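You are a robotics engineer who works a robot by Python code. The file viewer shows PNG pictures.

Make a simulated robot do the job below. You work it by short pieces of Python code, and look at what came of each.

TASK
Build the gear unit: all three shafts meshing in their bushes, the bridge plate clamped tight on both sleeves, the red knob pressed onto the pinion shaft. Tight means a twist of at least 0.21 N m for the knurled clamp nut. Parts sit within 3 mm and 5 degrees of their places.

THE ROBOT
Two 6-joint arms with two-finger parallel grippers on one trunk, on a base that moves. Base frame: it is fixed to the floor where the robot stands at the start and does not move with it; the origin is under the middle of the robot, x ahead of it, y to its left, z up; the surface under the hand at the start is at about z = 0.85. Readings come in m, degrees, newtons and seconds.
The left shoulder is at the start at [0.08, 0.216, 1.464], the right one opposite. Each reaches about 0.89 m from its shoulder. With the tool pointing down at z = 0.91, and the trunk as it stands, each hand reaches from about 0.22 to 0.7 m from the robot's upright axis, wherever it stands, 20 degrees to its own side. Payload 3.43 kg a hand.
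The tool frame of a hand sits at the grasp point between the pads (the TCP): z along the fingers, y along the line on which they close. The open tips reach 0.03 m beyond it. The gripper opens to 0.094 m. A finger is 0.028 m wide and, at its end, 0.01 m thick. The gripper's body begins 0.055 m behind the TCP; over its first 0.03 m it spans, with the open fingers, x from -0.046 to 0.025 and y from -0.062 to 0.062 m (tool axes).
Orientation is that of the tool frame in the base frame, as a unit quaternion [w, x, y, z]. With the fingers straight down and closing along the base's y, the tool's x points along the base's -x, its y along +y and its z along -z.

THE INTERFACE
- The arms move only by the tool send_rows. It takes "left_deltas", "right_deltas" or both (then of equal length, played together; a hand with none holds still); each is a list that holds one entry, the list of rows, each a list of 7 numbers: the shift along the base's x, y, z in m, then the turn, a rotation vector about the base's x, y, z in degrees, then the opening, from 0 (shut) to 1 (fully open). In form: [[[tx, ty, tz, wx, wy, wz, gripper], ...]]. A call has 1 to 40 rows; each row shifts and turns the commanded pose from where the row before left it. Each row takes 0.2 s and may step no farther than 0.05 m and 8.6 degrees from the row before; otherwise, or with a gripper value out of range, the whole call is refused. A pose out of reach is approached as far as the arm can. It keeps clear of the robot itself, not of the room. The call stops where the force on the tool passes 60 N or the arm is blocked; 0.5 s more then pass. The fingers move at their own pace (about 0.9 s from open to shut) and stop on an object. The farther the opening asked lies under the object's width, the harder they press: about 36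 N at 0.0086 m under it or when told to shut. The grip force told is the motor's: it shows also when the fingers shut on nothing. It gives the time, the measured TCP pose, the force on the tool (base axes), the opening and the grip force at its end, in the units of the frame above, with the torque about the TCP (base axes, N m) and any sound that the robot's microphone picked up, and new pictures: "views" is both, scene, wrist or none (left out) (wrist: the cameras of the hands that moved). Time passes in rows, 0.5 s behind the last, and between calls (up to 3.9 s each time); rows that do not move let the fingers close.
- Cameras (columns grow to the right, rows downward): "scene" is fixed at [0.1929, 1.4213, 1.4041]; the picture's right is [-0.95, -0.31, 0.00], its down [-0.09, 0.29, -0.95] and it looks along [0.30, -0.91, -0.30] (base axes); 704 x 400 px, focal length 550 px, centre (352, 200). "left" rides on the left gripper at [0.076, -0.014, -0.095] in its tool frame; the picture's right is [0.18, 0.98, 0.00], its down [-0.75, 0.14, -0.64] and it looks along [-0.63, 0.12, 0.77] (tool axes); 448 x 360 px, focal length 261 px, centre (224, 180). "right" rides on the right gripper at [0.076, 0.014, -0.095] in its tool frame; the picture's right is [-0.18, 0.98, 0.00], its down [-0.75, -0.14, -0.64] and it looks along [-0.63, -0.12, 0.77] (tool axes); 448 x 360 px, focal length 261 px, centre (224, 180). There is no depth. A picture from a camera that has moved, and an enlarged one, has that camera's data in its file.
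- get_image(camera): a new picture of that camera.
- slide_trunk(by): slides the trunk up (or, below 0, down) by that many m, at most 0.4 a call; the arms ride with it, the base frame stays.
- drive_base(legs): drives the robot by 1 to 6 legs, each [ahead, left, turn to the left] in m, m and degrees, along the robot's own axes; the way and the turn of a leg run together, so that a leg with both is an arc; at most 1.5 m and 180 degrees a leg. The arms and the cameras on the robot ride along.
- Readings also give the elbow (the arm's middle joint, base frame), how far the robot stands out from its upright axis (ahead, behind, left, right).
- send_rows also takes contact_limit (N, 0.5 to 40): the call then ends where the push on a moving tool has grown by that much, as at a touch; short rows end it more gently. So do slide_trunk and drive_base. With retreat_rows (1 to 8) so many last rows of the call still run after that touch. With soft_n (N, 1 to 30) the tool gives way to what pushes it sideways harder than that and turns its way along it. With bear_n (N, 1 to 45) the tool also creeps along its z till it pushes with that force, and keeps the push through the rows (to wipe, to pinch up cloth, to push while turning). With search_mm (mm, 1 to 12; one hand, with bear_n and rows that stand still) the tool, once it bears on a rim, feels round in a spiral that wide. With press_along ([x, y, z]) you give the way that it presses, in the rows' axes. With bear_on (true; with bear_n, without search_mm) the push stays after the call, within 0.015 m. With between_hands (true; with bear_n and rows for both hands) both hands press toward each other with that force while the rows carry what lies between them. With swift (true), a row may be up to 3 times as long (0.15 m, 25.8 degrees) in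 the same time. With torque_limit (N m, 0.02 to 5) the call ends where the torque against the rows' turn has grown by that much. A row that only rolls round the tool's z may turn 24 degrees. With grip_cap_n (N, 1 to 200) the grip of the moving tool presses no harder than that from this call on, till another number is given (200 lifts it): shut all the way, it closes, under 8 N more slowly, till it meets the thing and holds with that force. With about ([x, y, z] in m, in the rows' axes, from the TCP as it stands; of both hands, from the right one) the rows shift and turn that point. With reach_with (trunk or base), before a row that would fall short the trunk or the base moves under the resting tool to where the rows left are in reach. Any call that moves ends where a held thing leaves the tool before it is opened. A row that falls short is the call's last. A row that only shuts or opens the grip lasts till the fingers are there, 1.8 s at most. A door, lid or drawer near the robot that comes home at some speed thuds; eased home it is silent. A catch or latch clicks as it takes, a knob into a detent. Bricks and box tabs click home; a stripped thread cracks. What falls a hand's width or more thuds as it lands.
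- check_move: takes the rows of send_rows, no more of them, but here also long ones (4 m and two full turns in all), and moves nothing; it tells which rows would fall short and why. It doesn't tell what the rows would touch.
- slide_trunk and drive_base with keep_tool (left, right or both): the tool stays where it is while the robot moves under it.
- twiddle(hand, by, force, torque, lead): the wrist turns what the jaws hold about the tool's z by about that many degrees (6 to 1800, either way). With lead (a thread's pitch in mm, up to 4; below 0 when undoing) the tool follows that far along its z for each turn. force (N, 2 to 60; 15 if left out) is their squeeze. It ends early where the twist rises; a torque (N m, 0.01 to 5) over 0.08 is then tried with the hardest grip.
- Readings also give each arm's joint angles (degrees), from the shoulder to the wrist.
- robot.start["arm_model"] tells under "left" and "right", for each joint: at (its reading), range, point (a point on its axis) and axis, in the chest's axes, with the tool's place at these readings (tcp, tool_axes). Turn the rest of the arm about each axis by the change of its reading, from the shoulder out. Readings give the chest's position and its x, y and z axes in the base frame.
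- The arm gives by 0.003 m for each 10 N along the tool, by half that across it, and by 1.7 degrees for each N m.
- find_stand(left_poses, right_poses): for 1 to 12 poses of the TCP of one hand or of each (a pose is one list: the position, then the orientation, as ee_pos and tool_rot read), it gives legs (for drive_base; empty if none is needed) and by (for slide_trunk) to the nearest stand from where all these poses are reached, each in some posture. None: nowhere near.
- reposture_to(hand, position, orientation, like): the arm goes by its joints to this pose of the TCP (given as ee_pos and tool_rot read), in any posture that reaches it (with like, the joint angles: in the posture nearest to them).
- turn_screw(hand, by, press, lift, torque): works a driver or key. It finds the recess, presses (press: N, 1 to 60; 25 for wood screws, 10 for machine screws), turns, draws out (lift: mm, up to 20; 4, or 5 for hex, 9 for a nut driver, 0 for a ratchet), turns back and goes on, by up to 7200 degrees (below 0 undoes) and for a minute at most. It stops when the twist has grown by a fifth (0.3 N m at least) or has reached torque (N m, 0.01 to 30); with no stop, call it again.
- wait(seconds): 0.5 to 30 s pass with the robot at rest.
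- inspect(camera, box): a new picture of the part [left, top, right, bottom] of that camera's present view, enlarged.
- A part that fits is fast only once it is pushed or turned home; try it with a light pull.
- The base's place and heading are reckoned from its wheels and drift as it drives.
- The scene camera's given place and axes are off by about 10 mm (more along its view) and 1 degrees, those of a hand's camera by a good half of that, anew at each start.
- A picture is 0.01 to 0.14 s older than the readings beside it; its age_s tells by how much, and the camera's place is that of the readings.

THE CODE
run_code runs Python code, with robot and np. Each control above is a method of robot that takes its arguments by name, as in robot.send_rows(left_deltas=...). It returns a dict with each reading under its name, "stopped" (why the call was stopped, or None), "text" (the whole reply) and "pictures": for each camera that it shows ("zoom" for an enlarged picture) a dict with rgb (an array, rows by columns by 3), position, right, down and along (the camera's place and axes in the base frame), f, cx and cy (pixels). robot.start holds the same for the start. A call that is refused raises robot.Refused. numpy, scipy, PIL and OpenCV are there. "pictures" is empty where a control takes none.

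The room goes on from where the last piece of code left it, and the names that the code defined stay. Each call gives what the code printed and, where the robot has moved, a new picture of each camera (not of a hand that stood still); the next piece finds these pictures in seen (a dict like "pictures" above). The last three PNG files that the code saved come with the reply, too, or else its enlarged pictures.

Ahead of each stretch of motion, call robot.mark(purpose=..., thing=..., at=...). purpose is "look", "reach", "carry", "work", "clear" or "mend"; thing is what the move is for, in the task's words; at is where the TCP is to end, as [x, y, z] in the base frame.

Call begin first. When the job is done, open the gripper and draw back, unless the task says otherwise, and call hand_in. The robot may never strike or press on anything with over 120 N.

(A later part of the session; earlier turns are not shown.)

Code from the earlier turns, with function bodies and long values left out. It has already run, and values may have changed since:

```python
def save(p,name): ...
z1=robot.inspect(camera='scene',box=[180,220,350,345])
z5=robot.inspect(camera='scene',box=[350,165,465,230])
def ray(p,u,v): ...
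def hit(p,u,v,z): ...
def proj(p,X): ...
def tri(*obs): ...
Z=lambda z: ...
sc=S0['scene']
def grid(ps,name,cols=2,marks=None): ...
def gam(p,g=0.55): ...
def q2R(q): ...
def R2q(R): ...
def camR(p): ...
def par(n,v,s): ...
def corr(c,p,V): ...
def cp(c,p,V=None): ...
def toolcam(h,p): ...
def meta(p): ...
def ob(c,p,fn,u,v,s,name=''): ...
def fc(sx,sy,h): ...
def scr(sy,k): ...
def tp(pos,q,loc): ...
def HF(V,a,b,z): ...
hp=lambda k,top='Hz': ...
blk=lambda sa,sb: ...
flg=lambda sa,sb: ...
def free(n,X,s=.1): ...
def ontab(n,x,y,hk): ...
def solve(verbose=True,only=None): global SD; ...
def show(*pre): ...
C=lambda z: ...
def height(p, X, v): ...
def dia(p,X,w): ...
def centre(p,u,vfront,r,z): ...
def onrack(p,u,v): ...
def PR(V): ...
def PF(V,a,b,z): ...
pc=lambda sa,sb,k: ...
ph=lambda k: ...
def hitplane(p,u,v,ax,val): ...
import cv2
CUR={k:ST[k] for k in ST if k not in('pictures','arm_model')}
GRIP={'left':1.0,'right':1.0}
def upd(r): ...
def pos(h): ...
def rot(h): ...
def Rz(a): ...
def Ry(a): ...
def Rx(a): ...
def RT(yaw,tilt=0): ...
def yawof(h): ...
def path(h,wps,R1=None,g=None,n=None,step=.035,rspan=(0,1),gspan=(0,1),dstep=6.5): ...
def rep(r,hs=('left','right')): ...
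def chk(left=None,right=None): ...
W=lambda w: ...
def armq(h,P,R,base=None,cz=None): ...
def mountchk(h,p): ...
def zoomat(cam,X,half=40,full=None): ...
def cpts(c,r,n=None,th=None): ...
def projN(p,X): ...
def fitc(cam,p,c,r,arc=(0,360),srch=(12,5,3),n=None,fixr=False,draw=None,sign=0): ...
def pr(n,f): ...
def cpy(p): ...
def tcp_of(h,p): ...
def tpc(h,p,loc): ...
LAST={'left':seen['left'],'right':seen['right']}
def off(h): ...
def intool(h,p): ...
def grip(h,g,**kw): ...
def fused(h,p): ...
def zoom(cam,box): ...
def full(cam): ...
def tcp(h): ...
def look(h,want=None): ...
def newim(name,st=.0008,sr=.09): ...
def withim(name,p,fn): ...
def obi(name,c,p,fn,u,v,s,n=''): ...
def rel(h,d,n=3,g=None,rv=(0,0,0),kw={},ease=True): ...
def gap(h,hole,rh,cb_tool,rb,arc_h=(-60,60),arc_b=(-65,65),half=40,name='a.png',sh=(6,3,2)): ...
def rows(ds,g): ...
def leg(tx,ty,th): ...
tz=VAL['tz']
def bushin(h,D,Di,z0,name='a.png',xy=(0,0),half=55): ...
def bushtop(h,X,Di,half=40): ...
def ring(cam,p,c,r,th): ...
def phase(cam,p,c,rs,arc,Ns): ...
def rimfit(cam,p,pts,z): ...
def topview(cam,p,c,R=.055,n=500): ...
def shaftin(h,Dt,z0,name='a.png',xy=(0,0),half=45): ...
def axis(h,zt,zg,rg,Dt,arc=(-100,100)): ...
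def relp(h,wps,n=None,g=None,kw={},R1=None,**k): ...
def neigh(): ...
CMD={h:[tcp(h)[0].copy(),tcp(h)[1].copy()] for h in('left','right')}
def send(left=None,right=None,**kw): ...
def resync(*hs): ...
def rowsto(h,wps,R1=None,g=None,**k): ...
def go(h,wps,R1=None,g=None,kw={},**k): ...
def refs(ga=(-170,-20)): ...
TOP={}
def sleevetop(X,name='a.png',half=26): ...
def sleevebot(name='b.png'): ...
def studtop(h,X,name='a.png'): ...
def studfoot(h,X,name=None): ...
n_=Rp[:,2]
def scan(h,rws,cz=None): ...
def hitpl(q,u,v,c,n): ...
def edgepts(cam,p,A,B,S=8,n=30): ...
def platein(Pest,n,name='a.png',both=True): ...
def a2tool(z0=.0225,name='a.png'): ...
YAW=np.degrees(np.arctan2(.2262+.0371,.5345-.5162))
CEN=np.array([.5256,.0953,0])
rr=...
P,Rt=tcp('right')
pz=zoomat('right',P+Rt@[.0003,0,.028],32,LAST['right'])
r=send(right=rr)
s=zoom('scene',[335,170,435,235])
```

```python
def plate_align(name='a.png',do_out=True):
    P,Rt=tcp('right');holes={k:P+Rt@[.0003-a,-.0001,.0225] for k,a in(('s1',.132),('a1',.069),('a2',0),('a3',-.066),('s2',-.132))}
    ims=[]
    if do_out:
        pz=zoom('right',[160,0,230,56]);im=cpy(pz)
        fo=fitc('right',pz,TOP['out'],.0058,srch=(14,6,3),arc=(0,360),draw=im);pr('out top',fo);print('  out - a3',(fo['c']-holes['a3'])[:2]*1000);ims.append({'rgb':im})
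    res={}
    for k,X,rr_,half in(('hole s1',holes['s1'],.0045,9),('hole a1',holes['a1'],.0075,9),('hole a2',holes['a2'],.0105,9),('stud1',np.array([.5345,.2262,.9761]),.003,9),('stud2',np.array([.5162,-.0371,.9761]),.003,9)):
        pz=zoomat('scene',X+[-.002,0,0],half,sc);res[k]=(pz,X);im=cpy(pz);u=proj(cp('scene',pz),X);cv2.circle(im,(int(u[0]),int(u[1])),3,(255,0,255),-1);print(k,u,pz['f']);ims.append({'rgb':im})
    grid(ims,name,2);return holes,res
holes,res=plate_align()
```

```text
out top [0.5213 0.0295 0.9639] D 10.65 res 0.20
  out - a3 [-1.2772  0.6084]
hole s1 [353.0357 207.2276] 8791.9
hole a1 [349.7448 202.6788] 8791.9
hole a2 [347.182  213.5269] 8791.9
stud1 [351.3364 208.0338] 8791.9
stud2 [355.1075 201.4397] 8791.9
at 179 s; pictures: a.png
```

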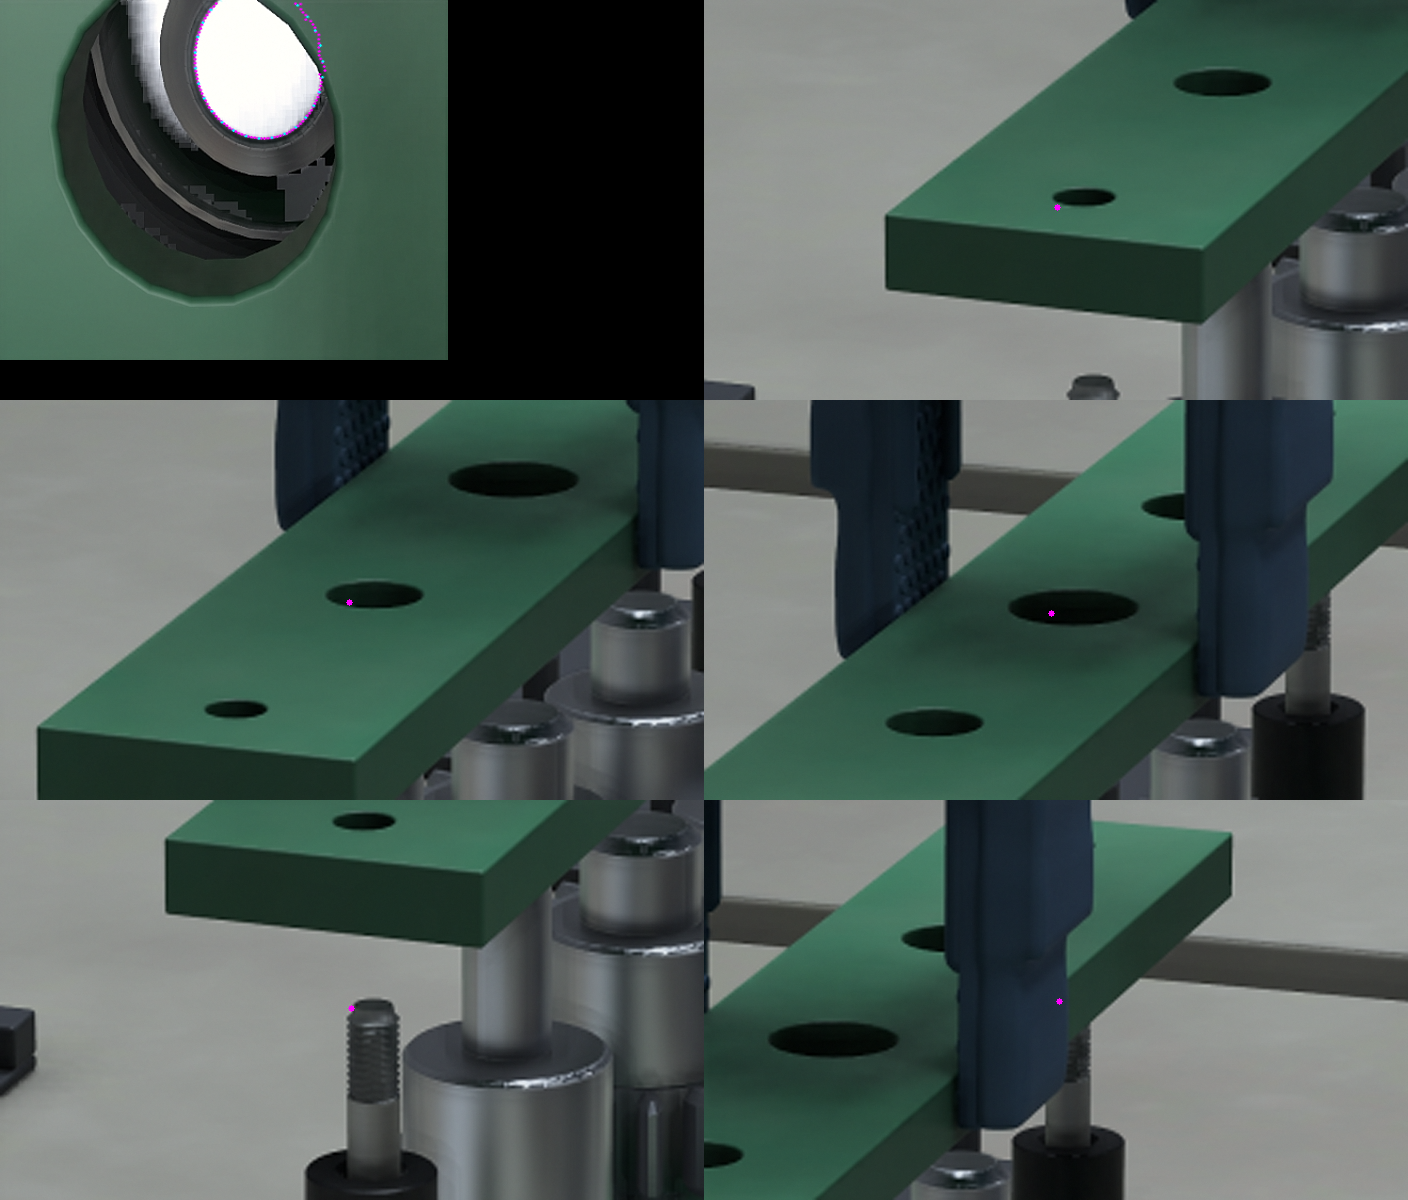

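```python
r=rel('right',[-.0012,.0005,-.0112],4)
holes,res=plate_align()
```

```text
t 180.0 stopped: None
right [0.5254 0.0952 1.0144] yaw 86.0 zaxis [-0.0015 -0.0014 -1.    ] F [0.2, -0.1, -4.5] T [0.02, -0.02, 0.0] w 0.0499 gf 36.0
chest [0.0823, 0.1199, 1.5008] base [0.0838, 0.1225, 10.3]
> right joints allow a turn about the tool's z of: [230.0, -110.0]
fusedTCP [0.5256 0.0949 1.0151] z [-0.0019 -0.0013 -1.    ] want None
out top [0.5207 0.0289 0.9639] D 10.67 res 0.23
  out - a3 [-0.3049  0.1801]
hole s1 [348.4754 200.438 ] 8791.9
hole a1 [360.3672 209.1043] 8791.9
hole a2 [357.0094 201.1306] 8791.9
stud1 [351.3364 208.0338] 8791.9
stud2 [355.1075 201.4397] 8791.9
at 180 s; pictures: scene, right, a.png
```

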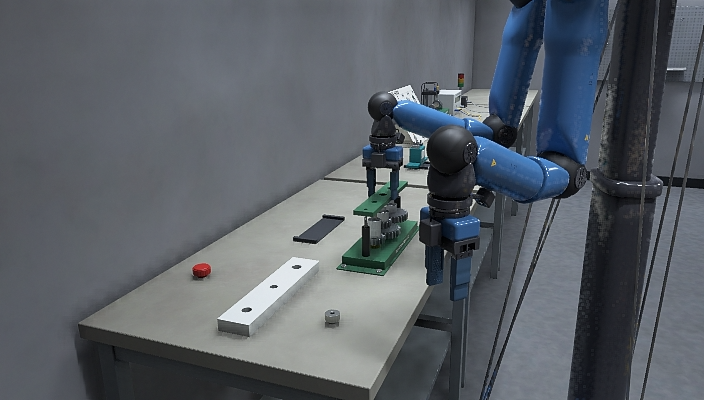

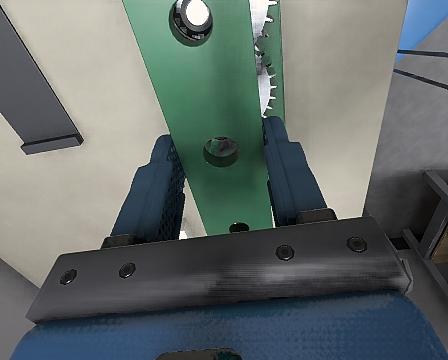

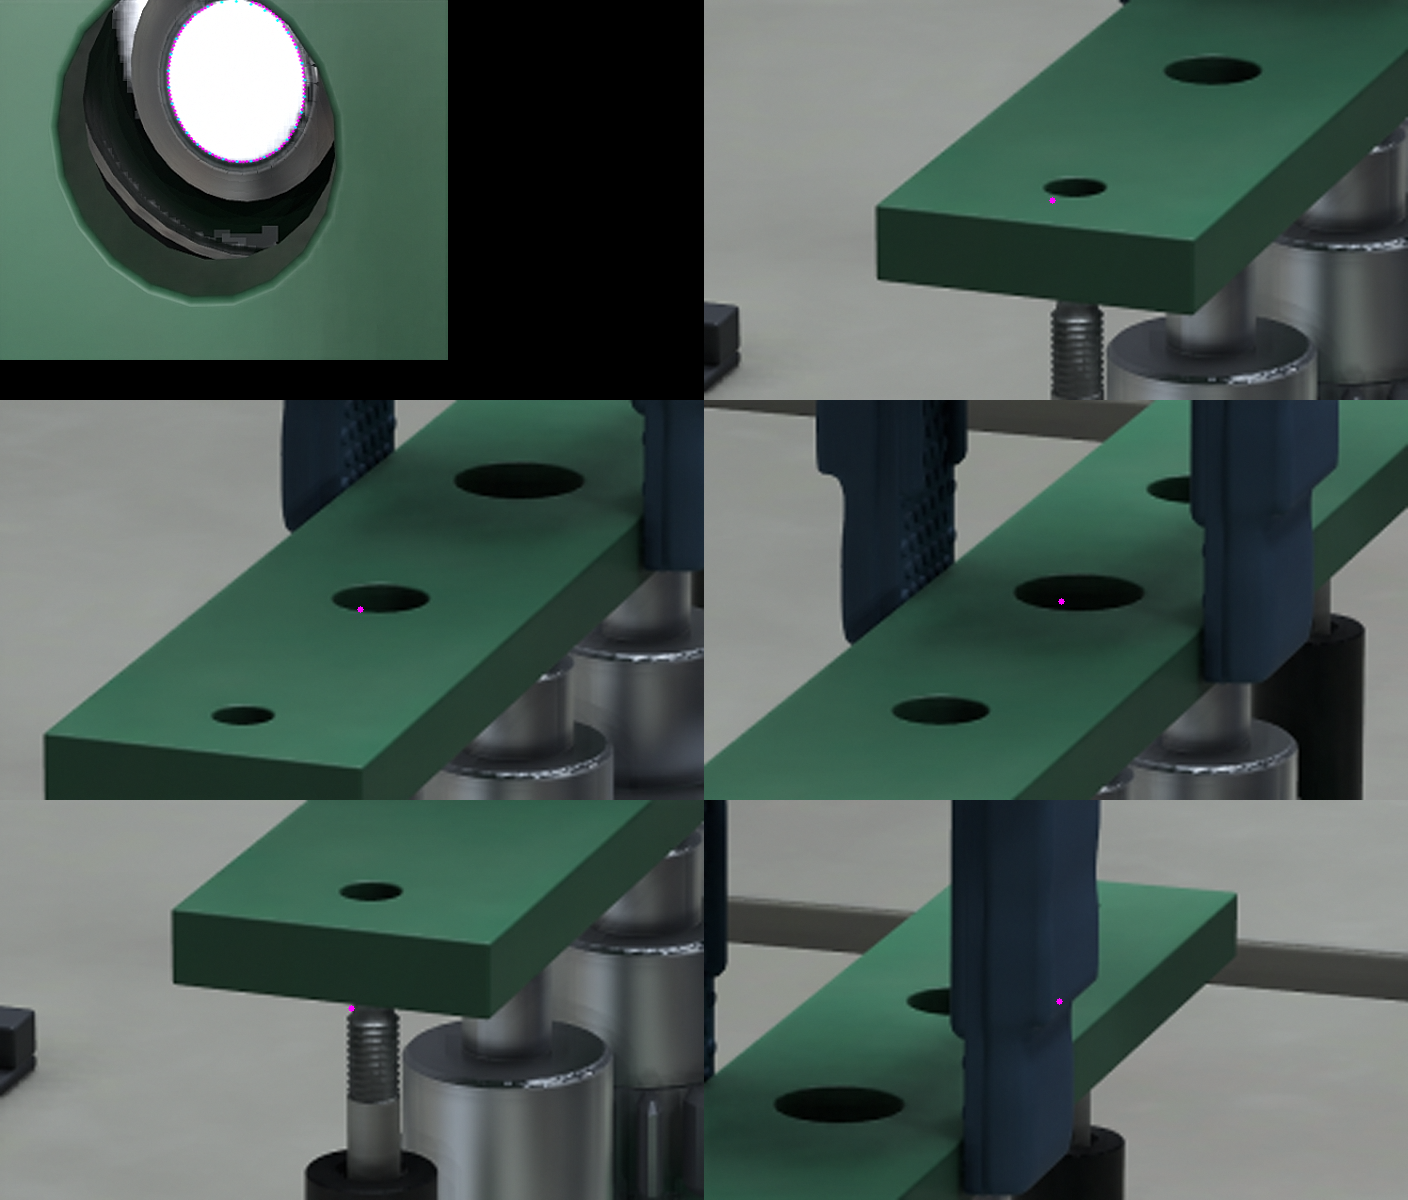

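```python
r=send(right=rows([[-.0003,.0001,-.002]]+[[0,0,-.002]]*16,0),contact_limit=4);print(tcp('right')[0])
_=a2tool(name='b.png')
s=zoom('scene',[335,175,435,240]);save(gam(s,.8),'s.png')
```

```text
t 182.7 stopped: stopped in row 11 (right hand): the force on the tool changed by as much as was asked; the commanded pose now lies on the row's line, as far along as the tool got
right [0.5258 0.0957 0.9985] yaw 86.1 zaxis [-0.0015 -0.0014 -1.    ] F [2.2, -0.6, -4.7] T [0.01, -0.04, 0.03] w 0.0499 gf 36.3
chest [0.0811, 0.1183, 1.5012] base [0.0838, 0.1225, 10.3]
> right joints allow a turn about the tool's z of: [230.0, -110.0]
> stopped in row 11 (right hand): the force on the tool changed by as much as was asked; the commanded pose now lies on the row's line, as far along as the tool got
[0.5256 0.0956 0.9981]
a2 [ 0.0003 -0.0001  0.0225] D 21.27 px [221.2899 153.1058] | a3 [ 0.0666 -0.0002  0.0225] D 18.64 px [190.9099  22.9892]
at 183 s; pictures: scene, right, b.png, s.png
```

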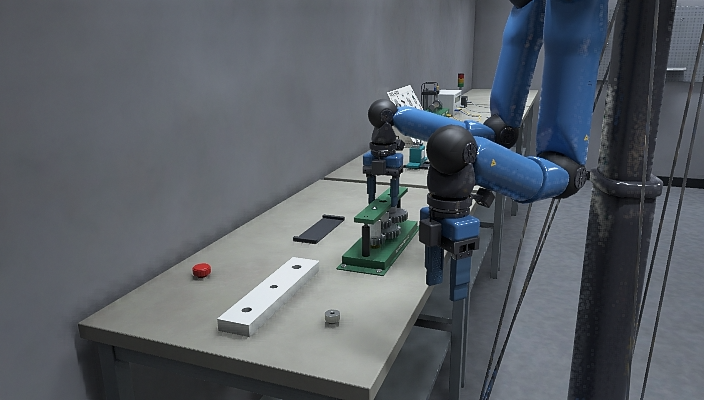

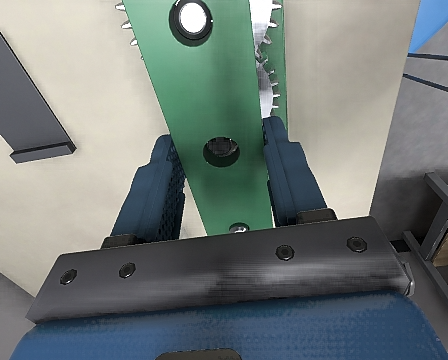

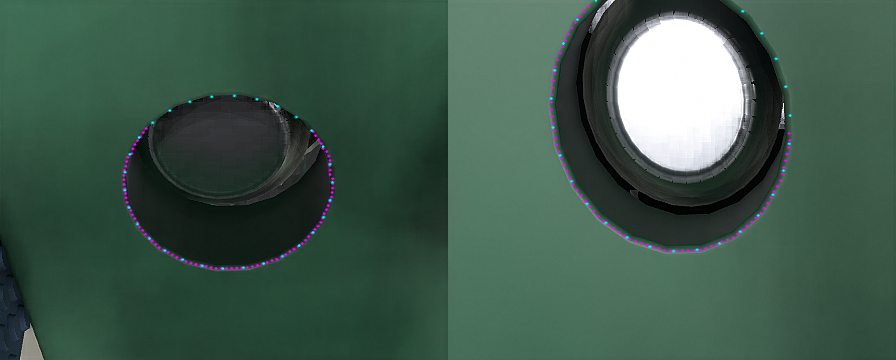

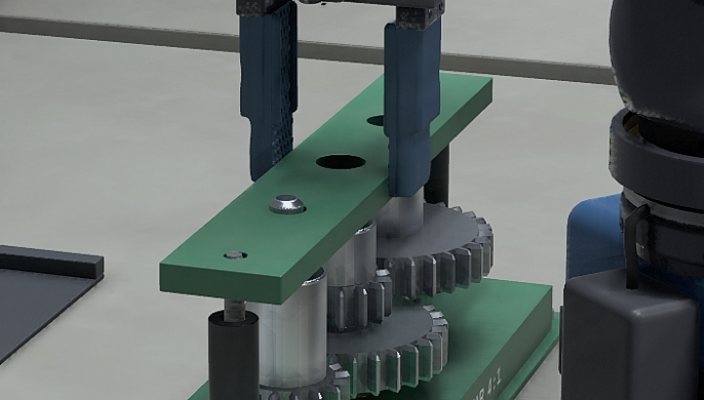

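```python
r=send(right=rows([[.0004,-.0001,-.0005]]+[[0,0,-.0017]]*10,0),contact_limit=7);print(tcp('right')[0])
_=a2tool(name='b.png')
s=zoom('scene',[335,175,435,240]);save(gam(s,.8),'s.png')
```

```text
t 185.5 stopped: stopped in row 11 (right hand): the force on the tool changed by as much as was asked; the commanded pose now lies on the row's line, as far along as the tool got
right [0.5242 0.0946 0.9843] yaw 86.1 zaxis [-0.0015 -0.0014 -1.    ] F [2.4, 0.9, -5.7] T [-0.02, -0.04, 0.09] w 0.0499 gf 35.7
chest [0.081, 0.1185, 1.5012] base [0.0838, 0.1226, 10.3]
> right joints allow a turn about the tool's z of: [230.0, -110.0]
> stopped in row 11 (right hand): the force on the tool changed by as much as was asked; the commanded pose now lies on the row's line, as far along as the tool got
[0.5253 0.0947 0.9838]
a2 [0.0005 0.     0.0225] D 21.23 px [221.4429 152.8297] | a3 [0.0664 0.0003 0.0225] D 17.79 px [192.0204  23.1057]
at 185 s; pictures: scene, right, b.png, s.png
```

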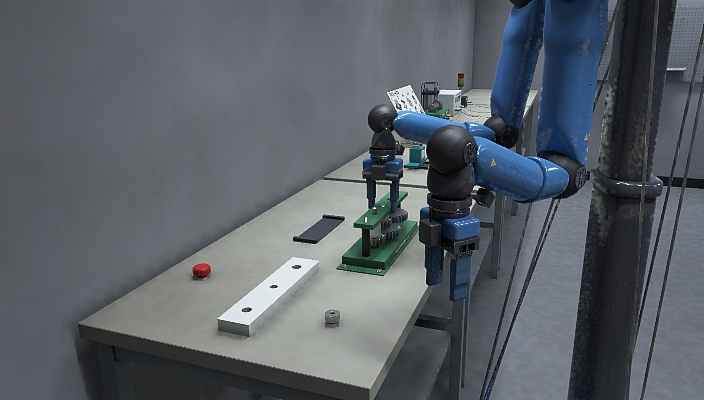

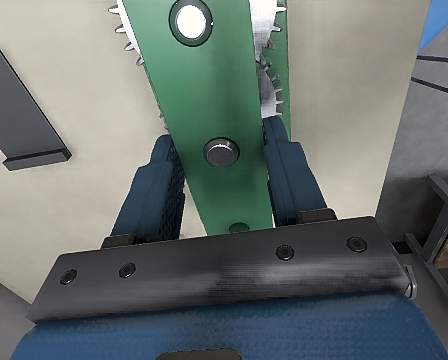

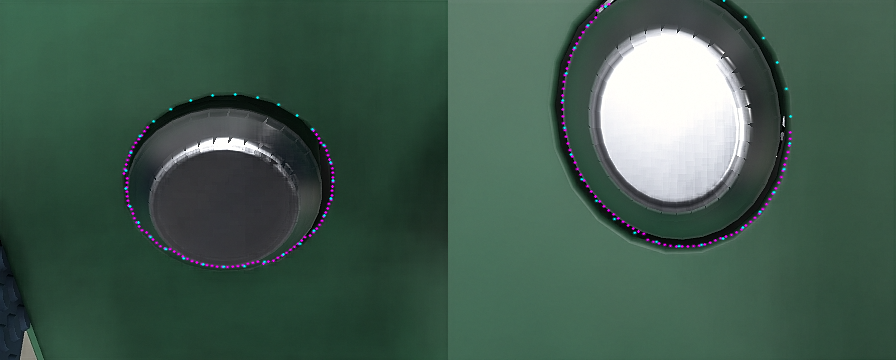

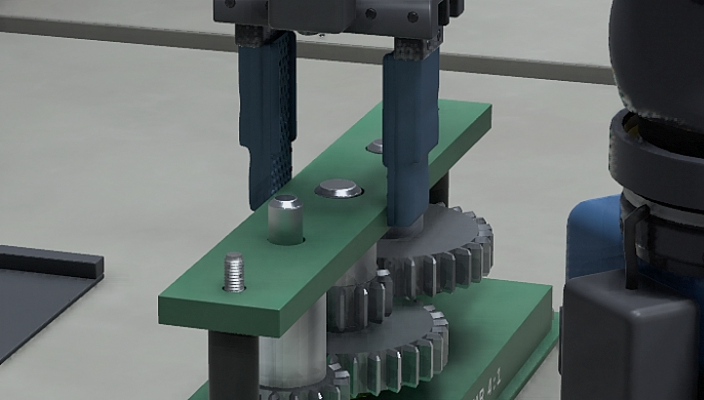

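```python
robot.mark(purpose='clear',thing='bridge plate',at=[.525,.095,1.02])
r=grip('right',W(.066))
s=zoom('scene',[335,180,435,255]);save(gam(s,.8),'s.png')
N2=np.array([.4155,-.3626,tz+.0187]);N1=np.array([.5229,.5113,tz+.0187])
rr=rowsto('right',[[.524,.093,1.012],[.50,.06,1.026],[.455,-.08,1.022],[.43,-.28,.975],[N2[0],N2[1],.945]],RT(70),W(.052),n=18,rspan=(.2,1),gspan=(.3,.8))
ll=rowsto('left',[[.45,.54,.975],[N1[0],N1[1],.945]],RT(60),W(.052),n=12);ll=[[0,0,0,0,0,0,GRIP['left']]]*6+ll
scan('right',rr);r=chk(ll,rr)
if r['text'].startswith('every'):
    robot.mark(purpose='reach',thing='knurled clamp nuts',at=[.4155,-.3626,.887])
    r=send(ll,rr)
```

```text
t 186.6 stopped: None
right [0.5238 0.0956 0.9838] yaw 86.1 zaxis [-0.0015 -0.0014 -1.    ] F [0.1, -0.2, -0.8] T [-0.05, -0.03, 0.0] w 0.0658 gf 0.0
chest [0.0813, 0.1206, 1.5006] base [0.0837, 0.1225, 10.3]
> right joints allow a turn about the tool's z of: [230.0, -110.0]
[(0.467, 109.0), (0.456, 111.5), (0.431, 113.6), (0.414, 113.9), (0.4, 113.8), (0.387, 113.4), (0.377, 112.9), (0.373, 112.3), (0.374, 111.5), (0.382, 110.4), (0.394, 109.0), (0.409, 107.5), (0.426, 105.9), (0.443, 104.5), (0.46, 103.0), (0.475, 101.4), (0.49, 100.0), (0.501, 98.7)]
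every row is in reach
t 190.9 stopped: None
left [0.5213 0.5117 0.9466] yaw 59.8 zaxis [-0.001   0.0017 -1.    ] F [0.3, -0.3, 0.3] T [-0.03, 0.0, 0.0] w 0.0525 gf 0.1
right [ 0.416  -0.3622  0.9486] yaw 69.8 zaxis [ 0.0038  0.0051 -1.    ] F [-0.6, -0.6, -1.6] T [0.03, -0.01, -0.01] w 0.0521 gf 0.1
chest [0.0808, 0.1206, 1.5006] base [0.0838, 0.1225, 10.3]
> left joints allow a turn about the tool's z of: [210.0, -130.0]
> right joints allow a turn about the tool's z of: [290.0, -50.0]
at 191 s; pictures: scene, right, left, s.png
```

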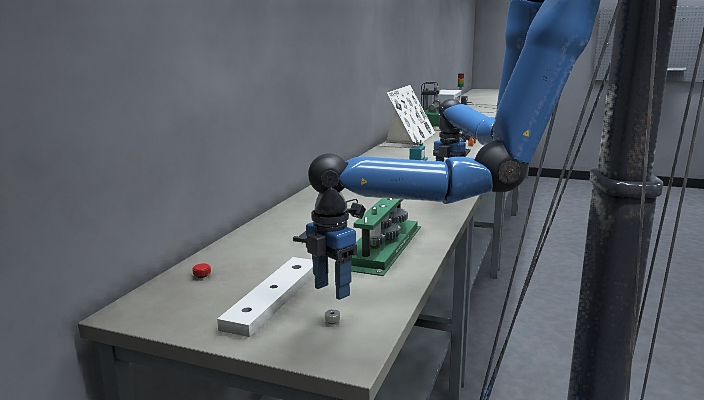

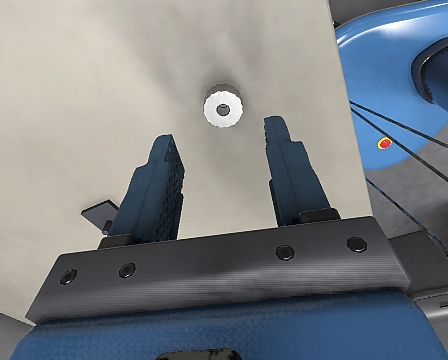

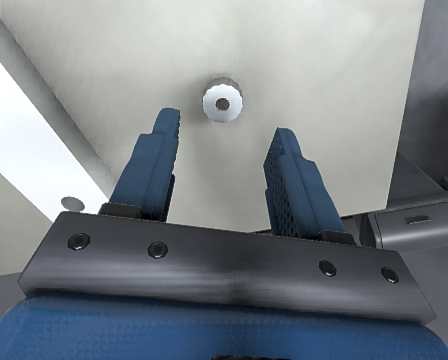

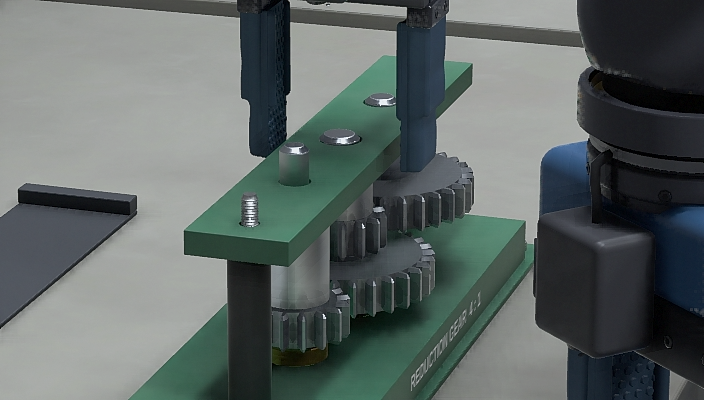

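```python
ims=[];FN={}
for h,N in(('left',N1),('right',N2)):
    pz=zoomat(h,N,28,LAST[h]);im=cpy(pz)
    f=fitc(h,pz,N,.0147,srch=(16,8,4),arc=(75,285),draw=im);pr(h+' rim',f)
    f2=fitc(h,pz,f['c'],.0048,srch=(5,3),draw=im);pr(h+' hole',f2);FN[h]=f2;ims.append({'rgb':im})
s=zoom('scene',[316,303,350,331]);ims.append(gam(s,.7));grid(ims,'a.png')
print(tri((cp('left',FN['left']['p']),*FN['left']['uv']),(C(z1),567,297)))
print(tri((cp('right',FN['right']['p']),*FN['right']['uv']),(C(z5),598,186)))
print(s['f'])
```

```text
left rim [0.5226 0.5115 0.8693] D 28.67 res 1.05
left hole [0.5224 0.5115 0.8693] D 10.11 res 0.54
right rim [ 0.4154 -0.361   0.8693] D 28.71 res 1.27
right hole [ 0.4152 -0.361   0.8693] D 10.22 res 0.51
(array([0.5207, 0.5105, 0.8703]), [np.float64(0.0015839109423105738), np.float64(0.0015839109423103335)])
(array([ 0.4147, -0.3613,  0.8698]), [np.float64(0.00026522988671928255), np.float64(0.0002652298867193125)])
7849.9
at 191 s; pictures: a.png
```

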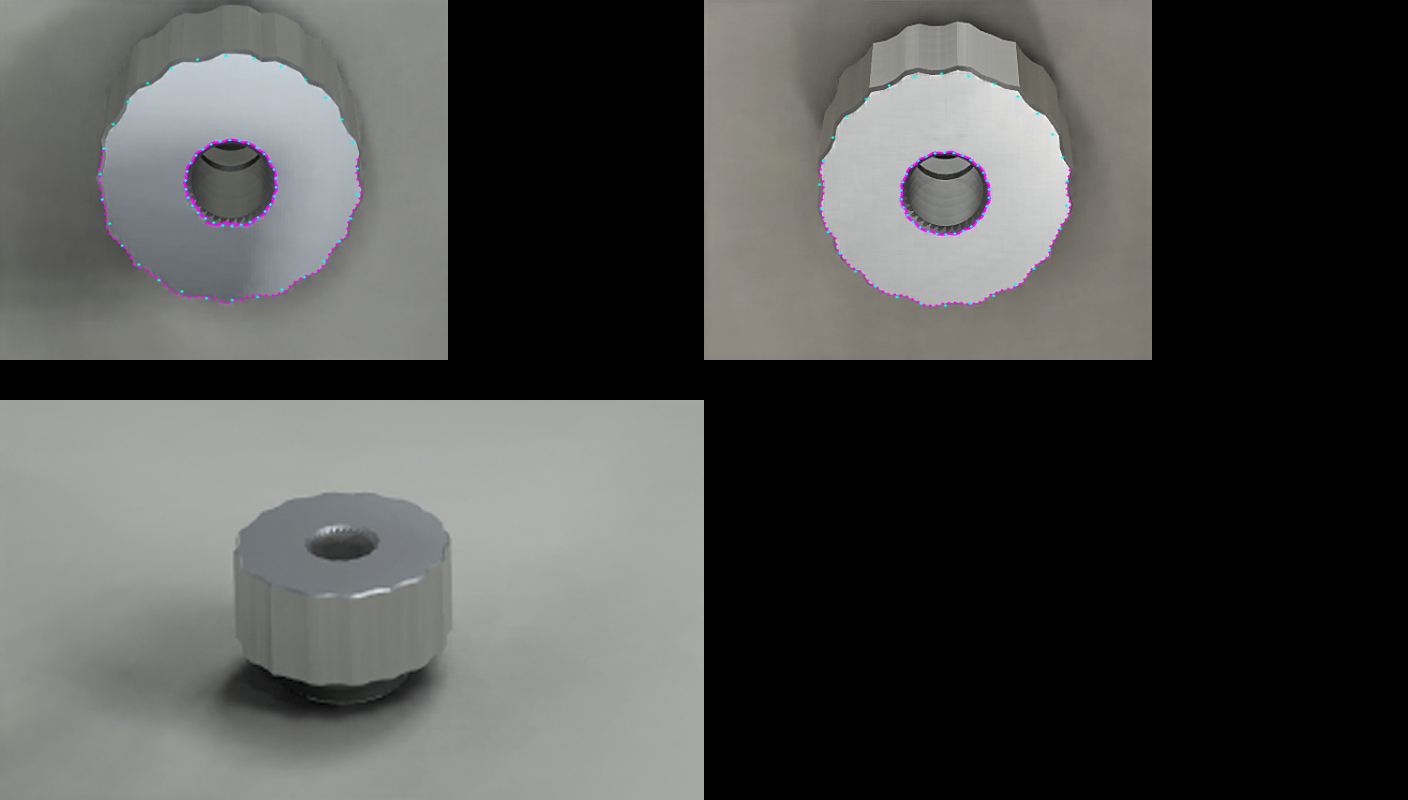

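```python
NZ=tz+.0197
BN={h:hit(cp(h,FN[h]['p']),*FN[h]['uv'],NZ) for h in FN};print(BN)
ll=rowsto('left',[[*BN['left'][:2],.915],[*BN['left'][:2],.887]],RT(60),n=5);rr=rowsto('right',[[*BN['right'][:2],.915],[*BN['right'][:2],.887]],RT(70),n=5)
r=send(ll,rr)
def nutin(h,z0,xy=(0,0),half=36):
    P,Rt=tcp(h);c0=P+Rt@[xy[0],xy[1],z0];pz=zoomat(h,c0,half,LAST[h]);im=cpy(pz)
    f=fitc(h,pz,c0,.0143,srch=(18,9,4),arc=(115,245),fixr=True)
    f=fitc(h,pz,f['c'],.00505,srch=(6,3),draw=im,n=-Rt[:,2]);t=Rt.T@(f['c']-P);print(h,'nut in tool',t,'D %.2f res %.2f'%(f['r']*2000,f['res']));return t,{'rgb':im}
E={}
ims=[]
for h in('left','right'):
    E[h],im=nutin(h,tcp(h)[0][2]-NZ);ims.append(im)
grid(ims,'a.png')
```

```text
{'left': array([0.5223, 0.5111, 0.8703]), 'right': array([ 0.4149, -0.3614,  0.8703])}
t 192.3 stopped: None
left [0.5217 0.5113 0.8876] yaw 59.8 zaxis [-0.001   0.0017 -1.    ] F [0.1, 0.0, 0.5] T [-0.02, -0.01, -0.02] w 0.0525 gf 0.2
right [ 0.4159 -0.3618  0.8849] yaw 69.8 zaxis [ 0.0038  0.0051 -1.    ] F [0.6, 0.0, -0.2] T [-0.02, -0.06, -0.02] w 0.0521 gf 0.0
chest [0.0814, 0.1205, 1.5006] base [0.0838, 0.1225, 10.3]
> left joints allow a turn about the tool's z of: [210.0, -130.0]
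> right joints allow a turn about the tool's z of: [290.0, -50.0]
left nut in tool [ 0.0008 -0.0002  0.0171] D 10.03 res 0.47
right nut in tool [0.0017 0.0011 0.0148] D 10.02 res 0.44
at 192 s; pictures: scene, right, left, a.png
```

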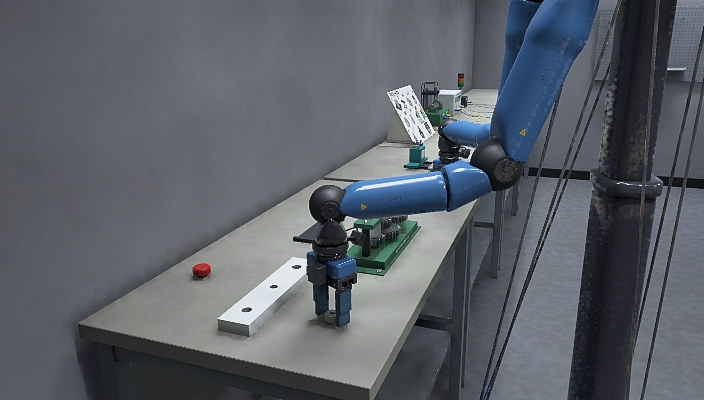

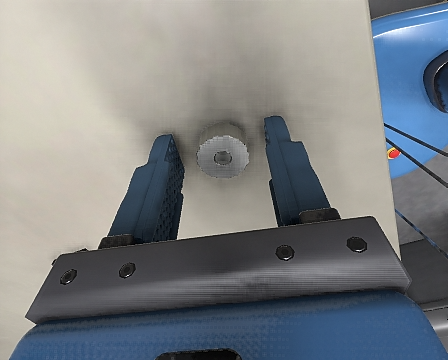

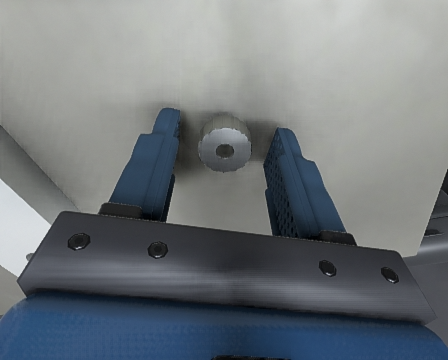

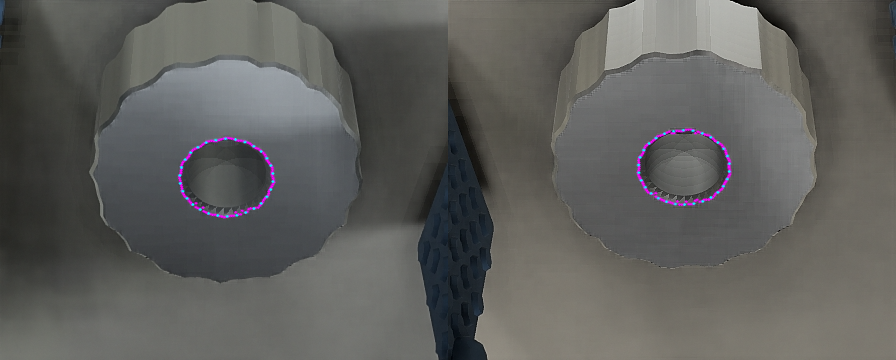

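```python
rw={}
for h in('left','right'):
    d=tcp(h)[1]@[E[h][0],E[h][1],0];d[2]=0.001 if h=='right' else 0
    rw[h]=rows([d],W(.042))+rows([[0,0,0]],0)
r=send(rw['left'],rw['right']);ims=[]
for h in('left','right'):
    E[h],im=nutin(h,tcp(h)[0][2]-NZ);ims.append(im)
grid(ims,'a.png')
```

```text
t 193.3 stopped: None
left [0.5217 0.5097 0.8875] yaw 59.8 zaxis [-0.001   0.0017 -1.    ] F [-0.9, 0.7, 1.4] T [-0.01, 0.02, 0.01] w 0.0285 gf 36.1
right [ 0.4126 -0.3628  0.8869] yaw 69.8 zaxis [ 0.0021  0.0039 -1.    ] F [0.3, 0.1, 1.0] T [-0.02, 0.03, 0.04] w 0.0288 gf 36.5
chest [0.0811, 0.1205, 1.5006] base [0.0838, 0.1226, 10.3]
> left joints allow a turn about the tool's z of: [210.0, -130.0]
> right joints allow a turn about the tool's z of: [290.0, -50.0]
left nut in tool [-0.001  -0.0001  0.0171] D 10.11 res 0.58
right nut in tool [-0.0005  0.      0.0171] D 10.10 res 0.53
at 193 s; pictures: scene, right, left, a.png
```

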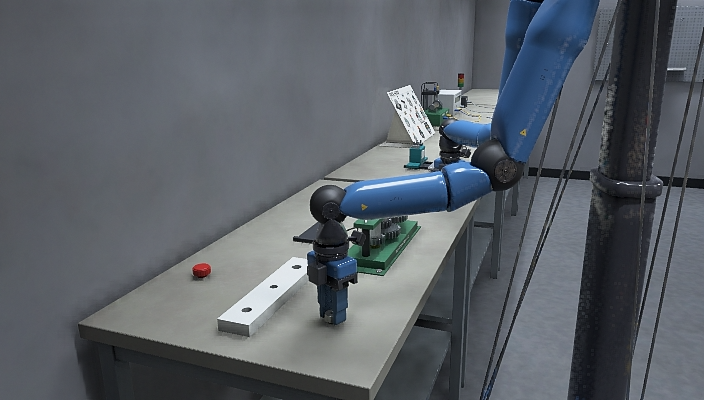

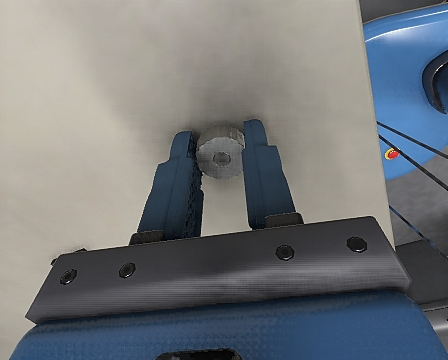

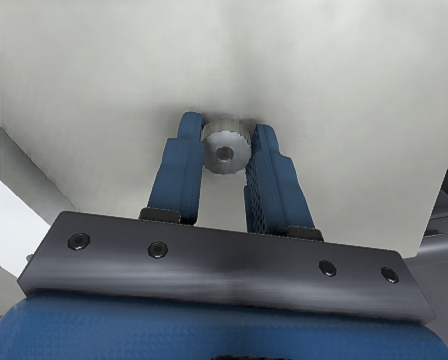

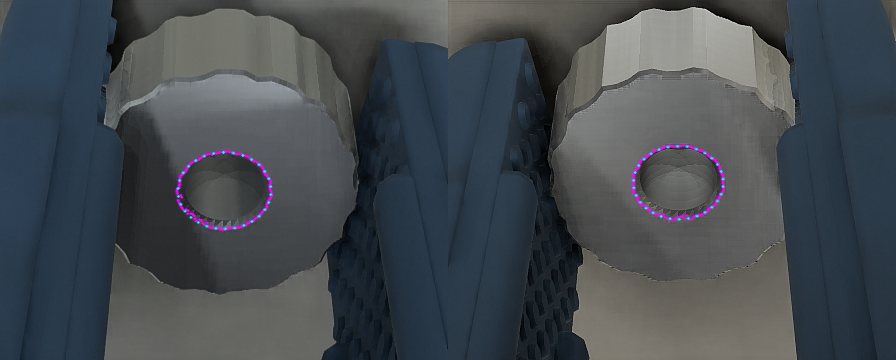

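```python
SS={'left':np.array([.5343,.2260,.9761]),'right':np.array([.5162,-.0371,.9761])};YW={'left':60,'right':70}
T={h:SS[h]+Rz(YW[h])@[.014,0,0]+[0,0,.012+.0368] for h in SS}
ll=rowsto('left',[[.522,.507,.925],[.533,.41,1.0],[.54,.31,1.024],T['left']],RT(60),n=16)
rr=rowsto('right',[[.414,-.359,.925],[.455,-.23,1.0],[.50,-.115,1.025],T['right']],RT(70),n=16)
r=chk(ll,rr)
if r['text'].startswith('every'):
    robot.mark(purpose='carry',thing='knurled clamp nuts',at=[.516,-.037,1.01])
    r=send(ll,rr);ims=[]
    for h in('left','right'):
        E[h],im=nutin(h,.0171);ims.append(im)
        pz=zoomat(h,SS[h],24,LAST[h]);im=cpy(pz);f=fitc(h,pz,SS[h],.00297,srch=(20,10,4,2),draw=im,fixr=True,arc=(40,320));pr('stud',f);FN[h]=f;ims.append({'rgb':im})
    grid(ims,'a.png')
```

```text
every row is in reach
t 197.0 stopped: None
left [0.543  0.2403 1.0222] yaw 60.0 zaxis [-0.002   0.0035 -1.    ] F [0.3, 0.0, -0.3] T [0.01, 0.02, 0.04] w 0.0285 gf 35.5
right [ 0.5209 -0.0246  1.0257] yaw 69.9 zaxis [ 0.0028 -0.0005 -1.    ] F [-0.4, 0.2, -0.2] T [-0.01, -0.02, 0.03] w 0.0288 gf 36.2
chest [0.0817, 0.1204, 1.5006] base [0.0838, 0.1226, 10.3]
> left joints allow a turn about the tool's z of: [240.0, -90.0]
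> right joints allow a turn about the tool's z of: [230.0, -110.0]
left nut in tool [-0.0012 -0.      0.0171] D 9.70 res 0.87
stud [0.5337 0.2268 0.9761] D 5.94 res 0.32
right nut in tool [-0.0006  0.0001  0.0171] D 9.93 res 0.73
stud [ 0.5166 -0.0368  0.9761] D 5.94 res 0.24
at 197 s; pictures: scene, right, left, a.png
```

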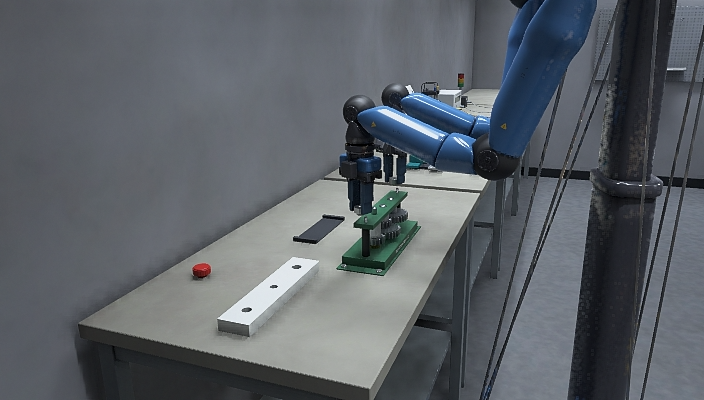

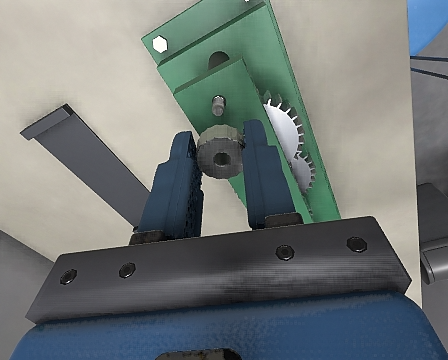

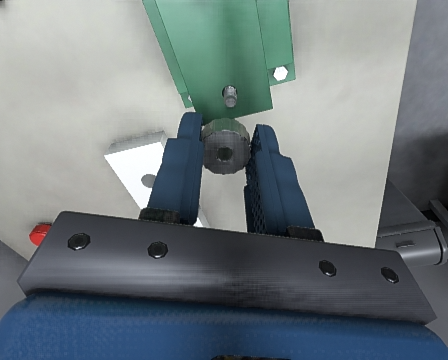

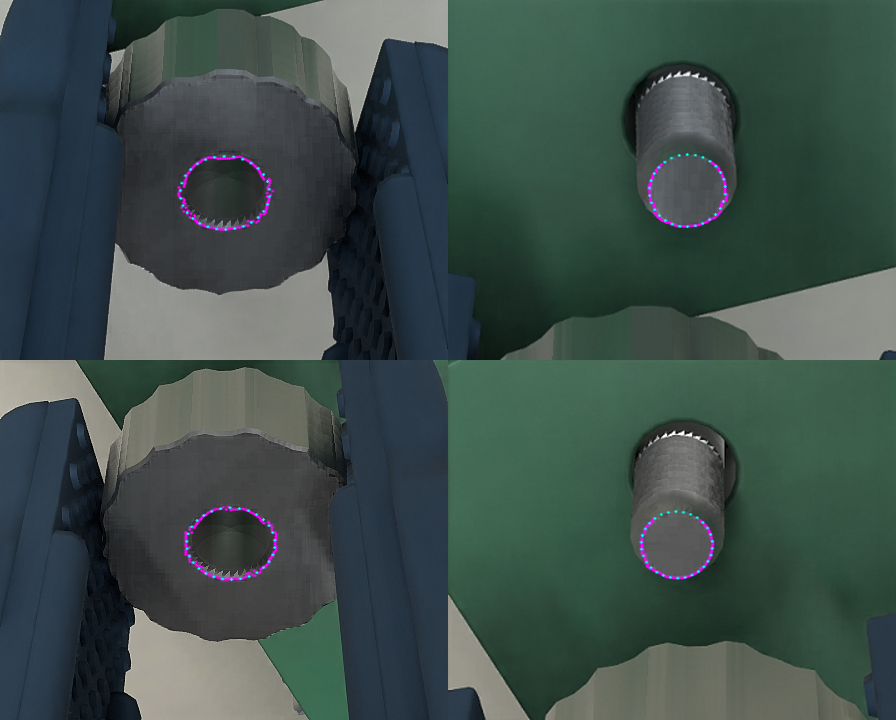

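```python
NB={'left':np.array([-.001,0,.0368]),'right':np.array([-.0005,0,.0368])}
SM={h:FN[h]['c'].copy() for h in FN}
rw={}
for h in SM:
    P,Rt=tcp(h);tgt=SM[h]+[0,0,.0025]-RT(YW[h])@NB[h];print(h,tgt,P,CMD[h][0])
    rw[h]=rowsto(h,[tgt+[0,0,.003]+(P-tgt)*[.3,.3,0],tgt],RT(YW[h]),n=4)
r=send(rw['left'],rw['right'])
for h in SM:
    P,Rt=tcp(h);print(h,'delta',SM[h]-(P+Rt@NB[h]))
s1=zoom('scene',[352,203,384,227]);s2=zoom('scene',[383,175,415,199]);grid([gam(s1,.7),gam(s2,.7)],'s.png',1)
```

```text
left [0.5332 0.226  1.0154] [0.5419 0.2404 1.0223] [0.5415 0.2388 1.0241]
right [ 0.5164 -0.0373  1.0154] [ 0.5212 -0.0247  1.0258] [ 0.5211 -0.0242  1.0252]
t 198.3 stopped: None
left [0.5328 0.2264 1.0152] yaw 59.9 zaxis [-0.0037  0.0025 -1.    ] F [-0.9, 0.4, -0.9] T [-0.03, 0.04, -0.03] w 0.0285 gf 36.6
right [ 0.5159 -0.0385  1.0131] yaw 69.9 zaxis [ 0.0028 -0.0005 -1.    ] F [-0.4, -0.3, -1.1] T [0.0, 0.0, 0.0] w 0.0288 gf 36.5
chest [0.0814, 0.1204, 1.5006] base [0.0838, 0.1225, 10.3]
> left joints allow a turn about the tool's z of: [240.0, -90.0]
> right joints allow a turn about the tool's z of: [230.0, -110.0]
left delta [ 0.0003 -0.0005 -0.0025]
right delta [ 0.0003  0.0006 -0.0005]
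at 198 s; pictures: scene, right, left, s.png
```

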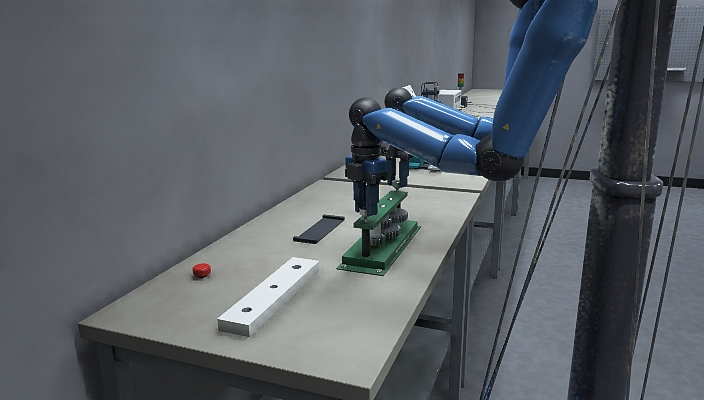

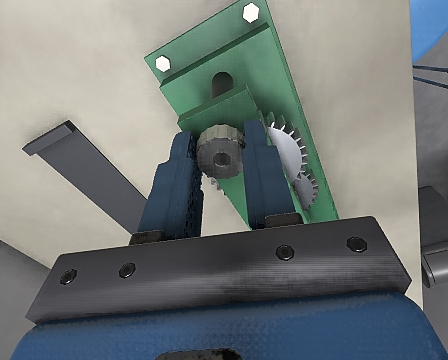

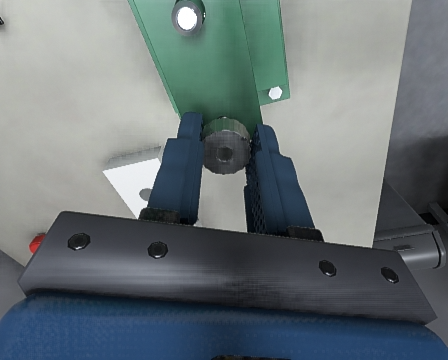

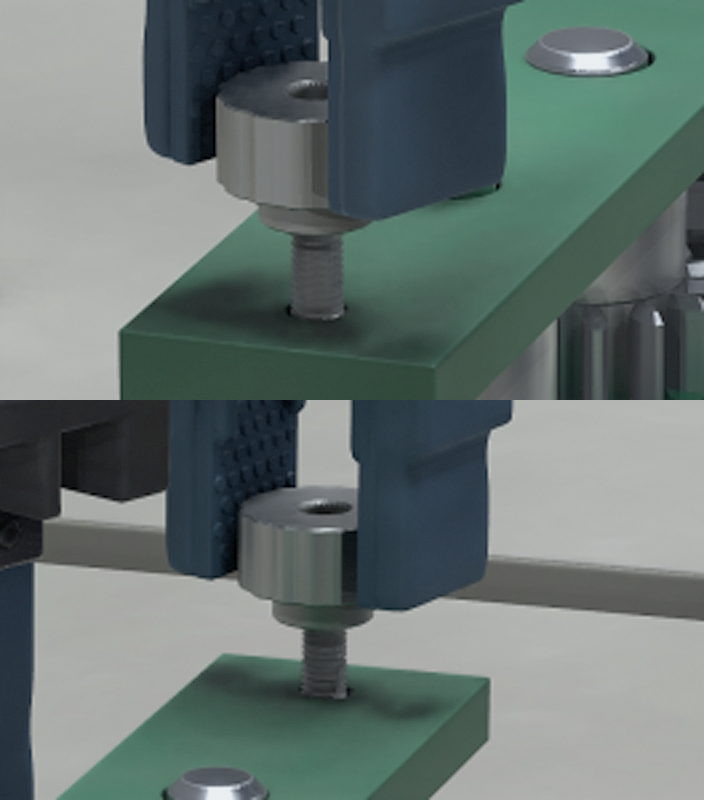

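```python
r=send(left=rows([[.0001,-.0004,-.001]]+[[0,0,-.0015]]*10,0),contact_limit=5);P,Rt=tcp('left');print('bottom',P+Rt@NB['left'])
r=send(right=rows([[0,.0005,-.0005]]+[[0,0,-.0015]]*9,0),contact_limit=5);P,Rt=tcp('right');print('bottom',P+Rt@NB['right'])
s1=zoom('scene',[352,205,384,229]);s2=zoom('scene',[383,177,415,201]);grid([gam(s1,.7),gam(s2,.7)],'s.png',1)
```

```text
t 200.9 stopped: stopped in row 11 (left hand): the force on the tool changed by as much as was asked; the commanded pose now lies on the row's line, as far along as the tool got
left [0.5334 0.2248 1.0054] yaw 59.9 zaxis [-0.0037  0.0025 -1.    ] F [-0.6, 0.6, 0.0] T [0.02, 0.0, 0.03] w 0.0285 gf 36.0
chest [0.081, 0.1205, 1.5006] base [0.0838, 0.1225, 10.2]
> left joints allow a turn about the tool's z of: [240.0, -90.0]
> stopped in row 11 (left hand): the force on the tool changed by as much as was asked; the commanded pose now lies on the row's line, as far along as the tool got
bottom [0.5336 0.2259 0.9684]
t 203.1 stopped: stopped in row 8 (right hand): the force on the tool changed by as much as was asked; the commanded pose now lies on the row's line, as far along as the tool got
right [ 0.516  -0.0388  1.0038] yaw 69.9 zaxis [ 0.0056 -0.001  -1.    ] F [0.6, -0.4, 0.7] T [-0.06, 0.01, -0.01] w 0.0288 gf 36.1
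chest [0.0811, 0.1205, 1.5006] base [0.0838, 0.1225, 10.3]
> right joints allow a turn about the tool's z of: [230.0, -110.0]
> stopped in row 8 (right hand): the force on the tool changed by as much as was asked; the commanded pose now lies on the row's line, as far along as the tool got
bottom [ 0.5163 -0.0385  0.9676]
at 203 s; pictures: scene, right, left, s.png
```

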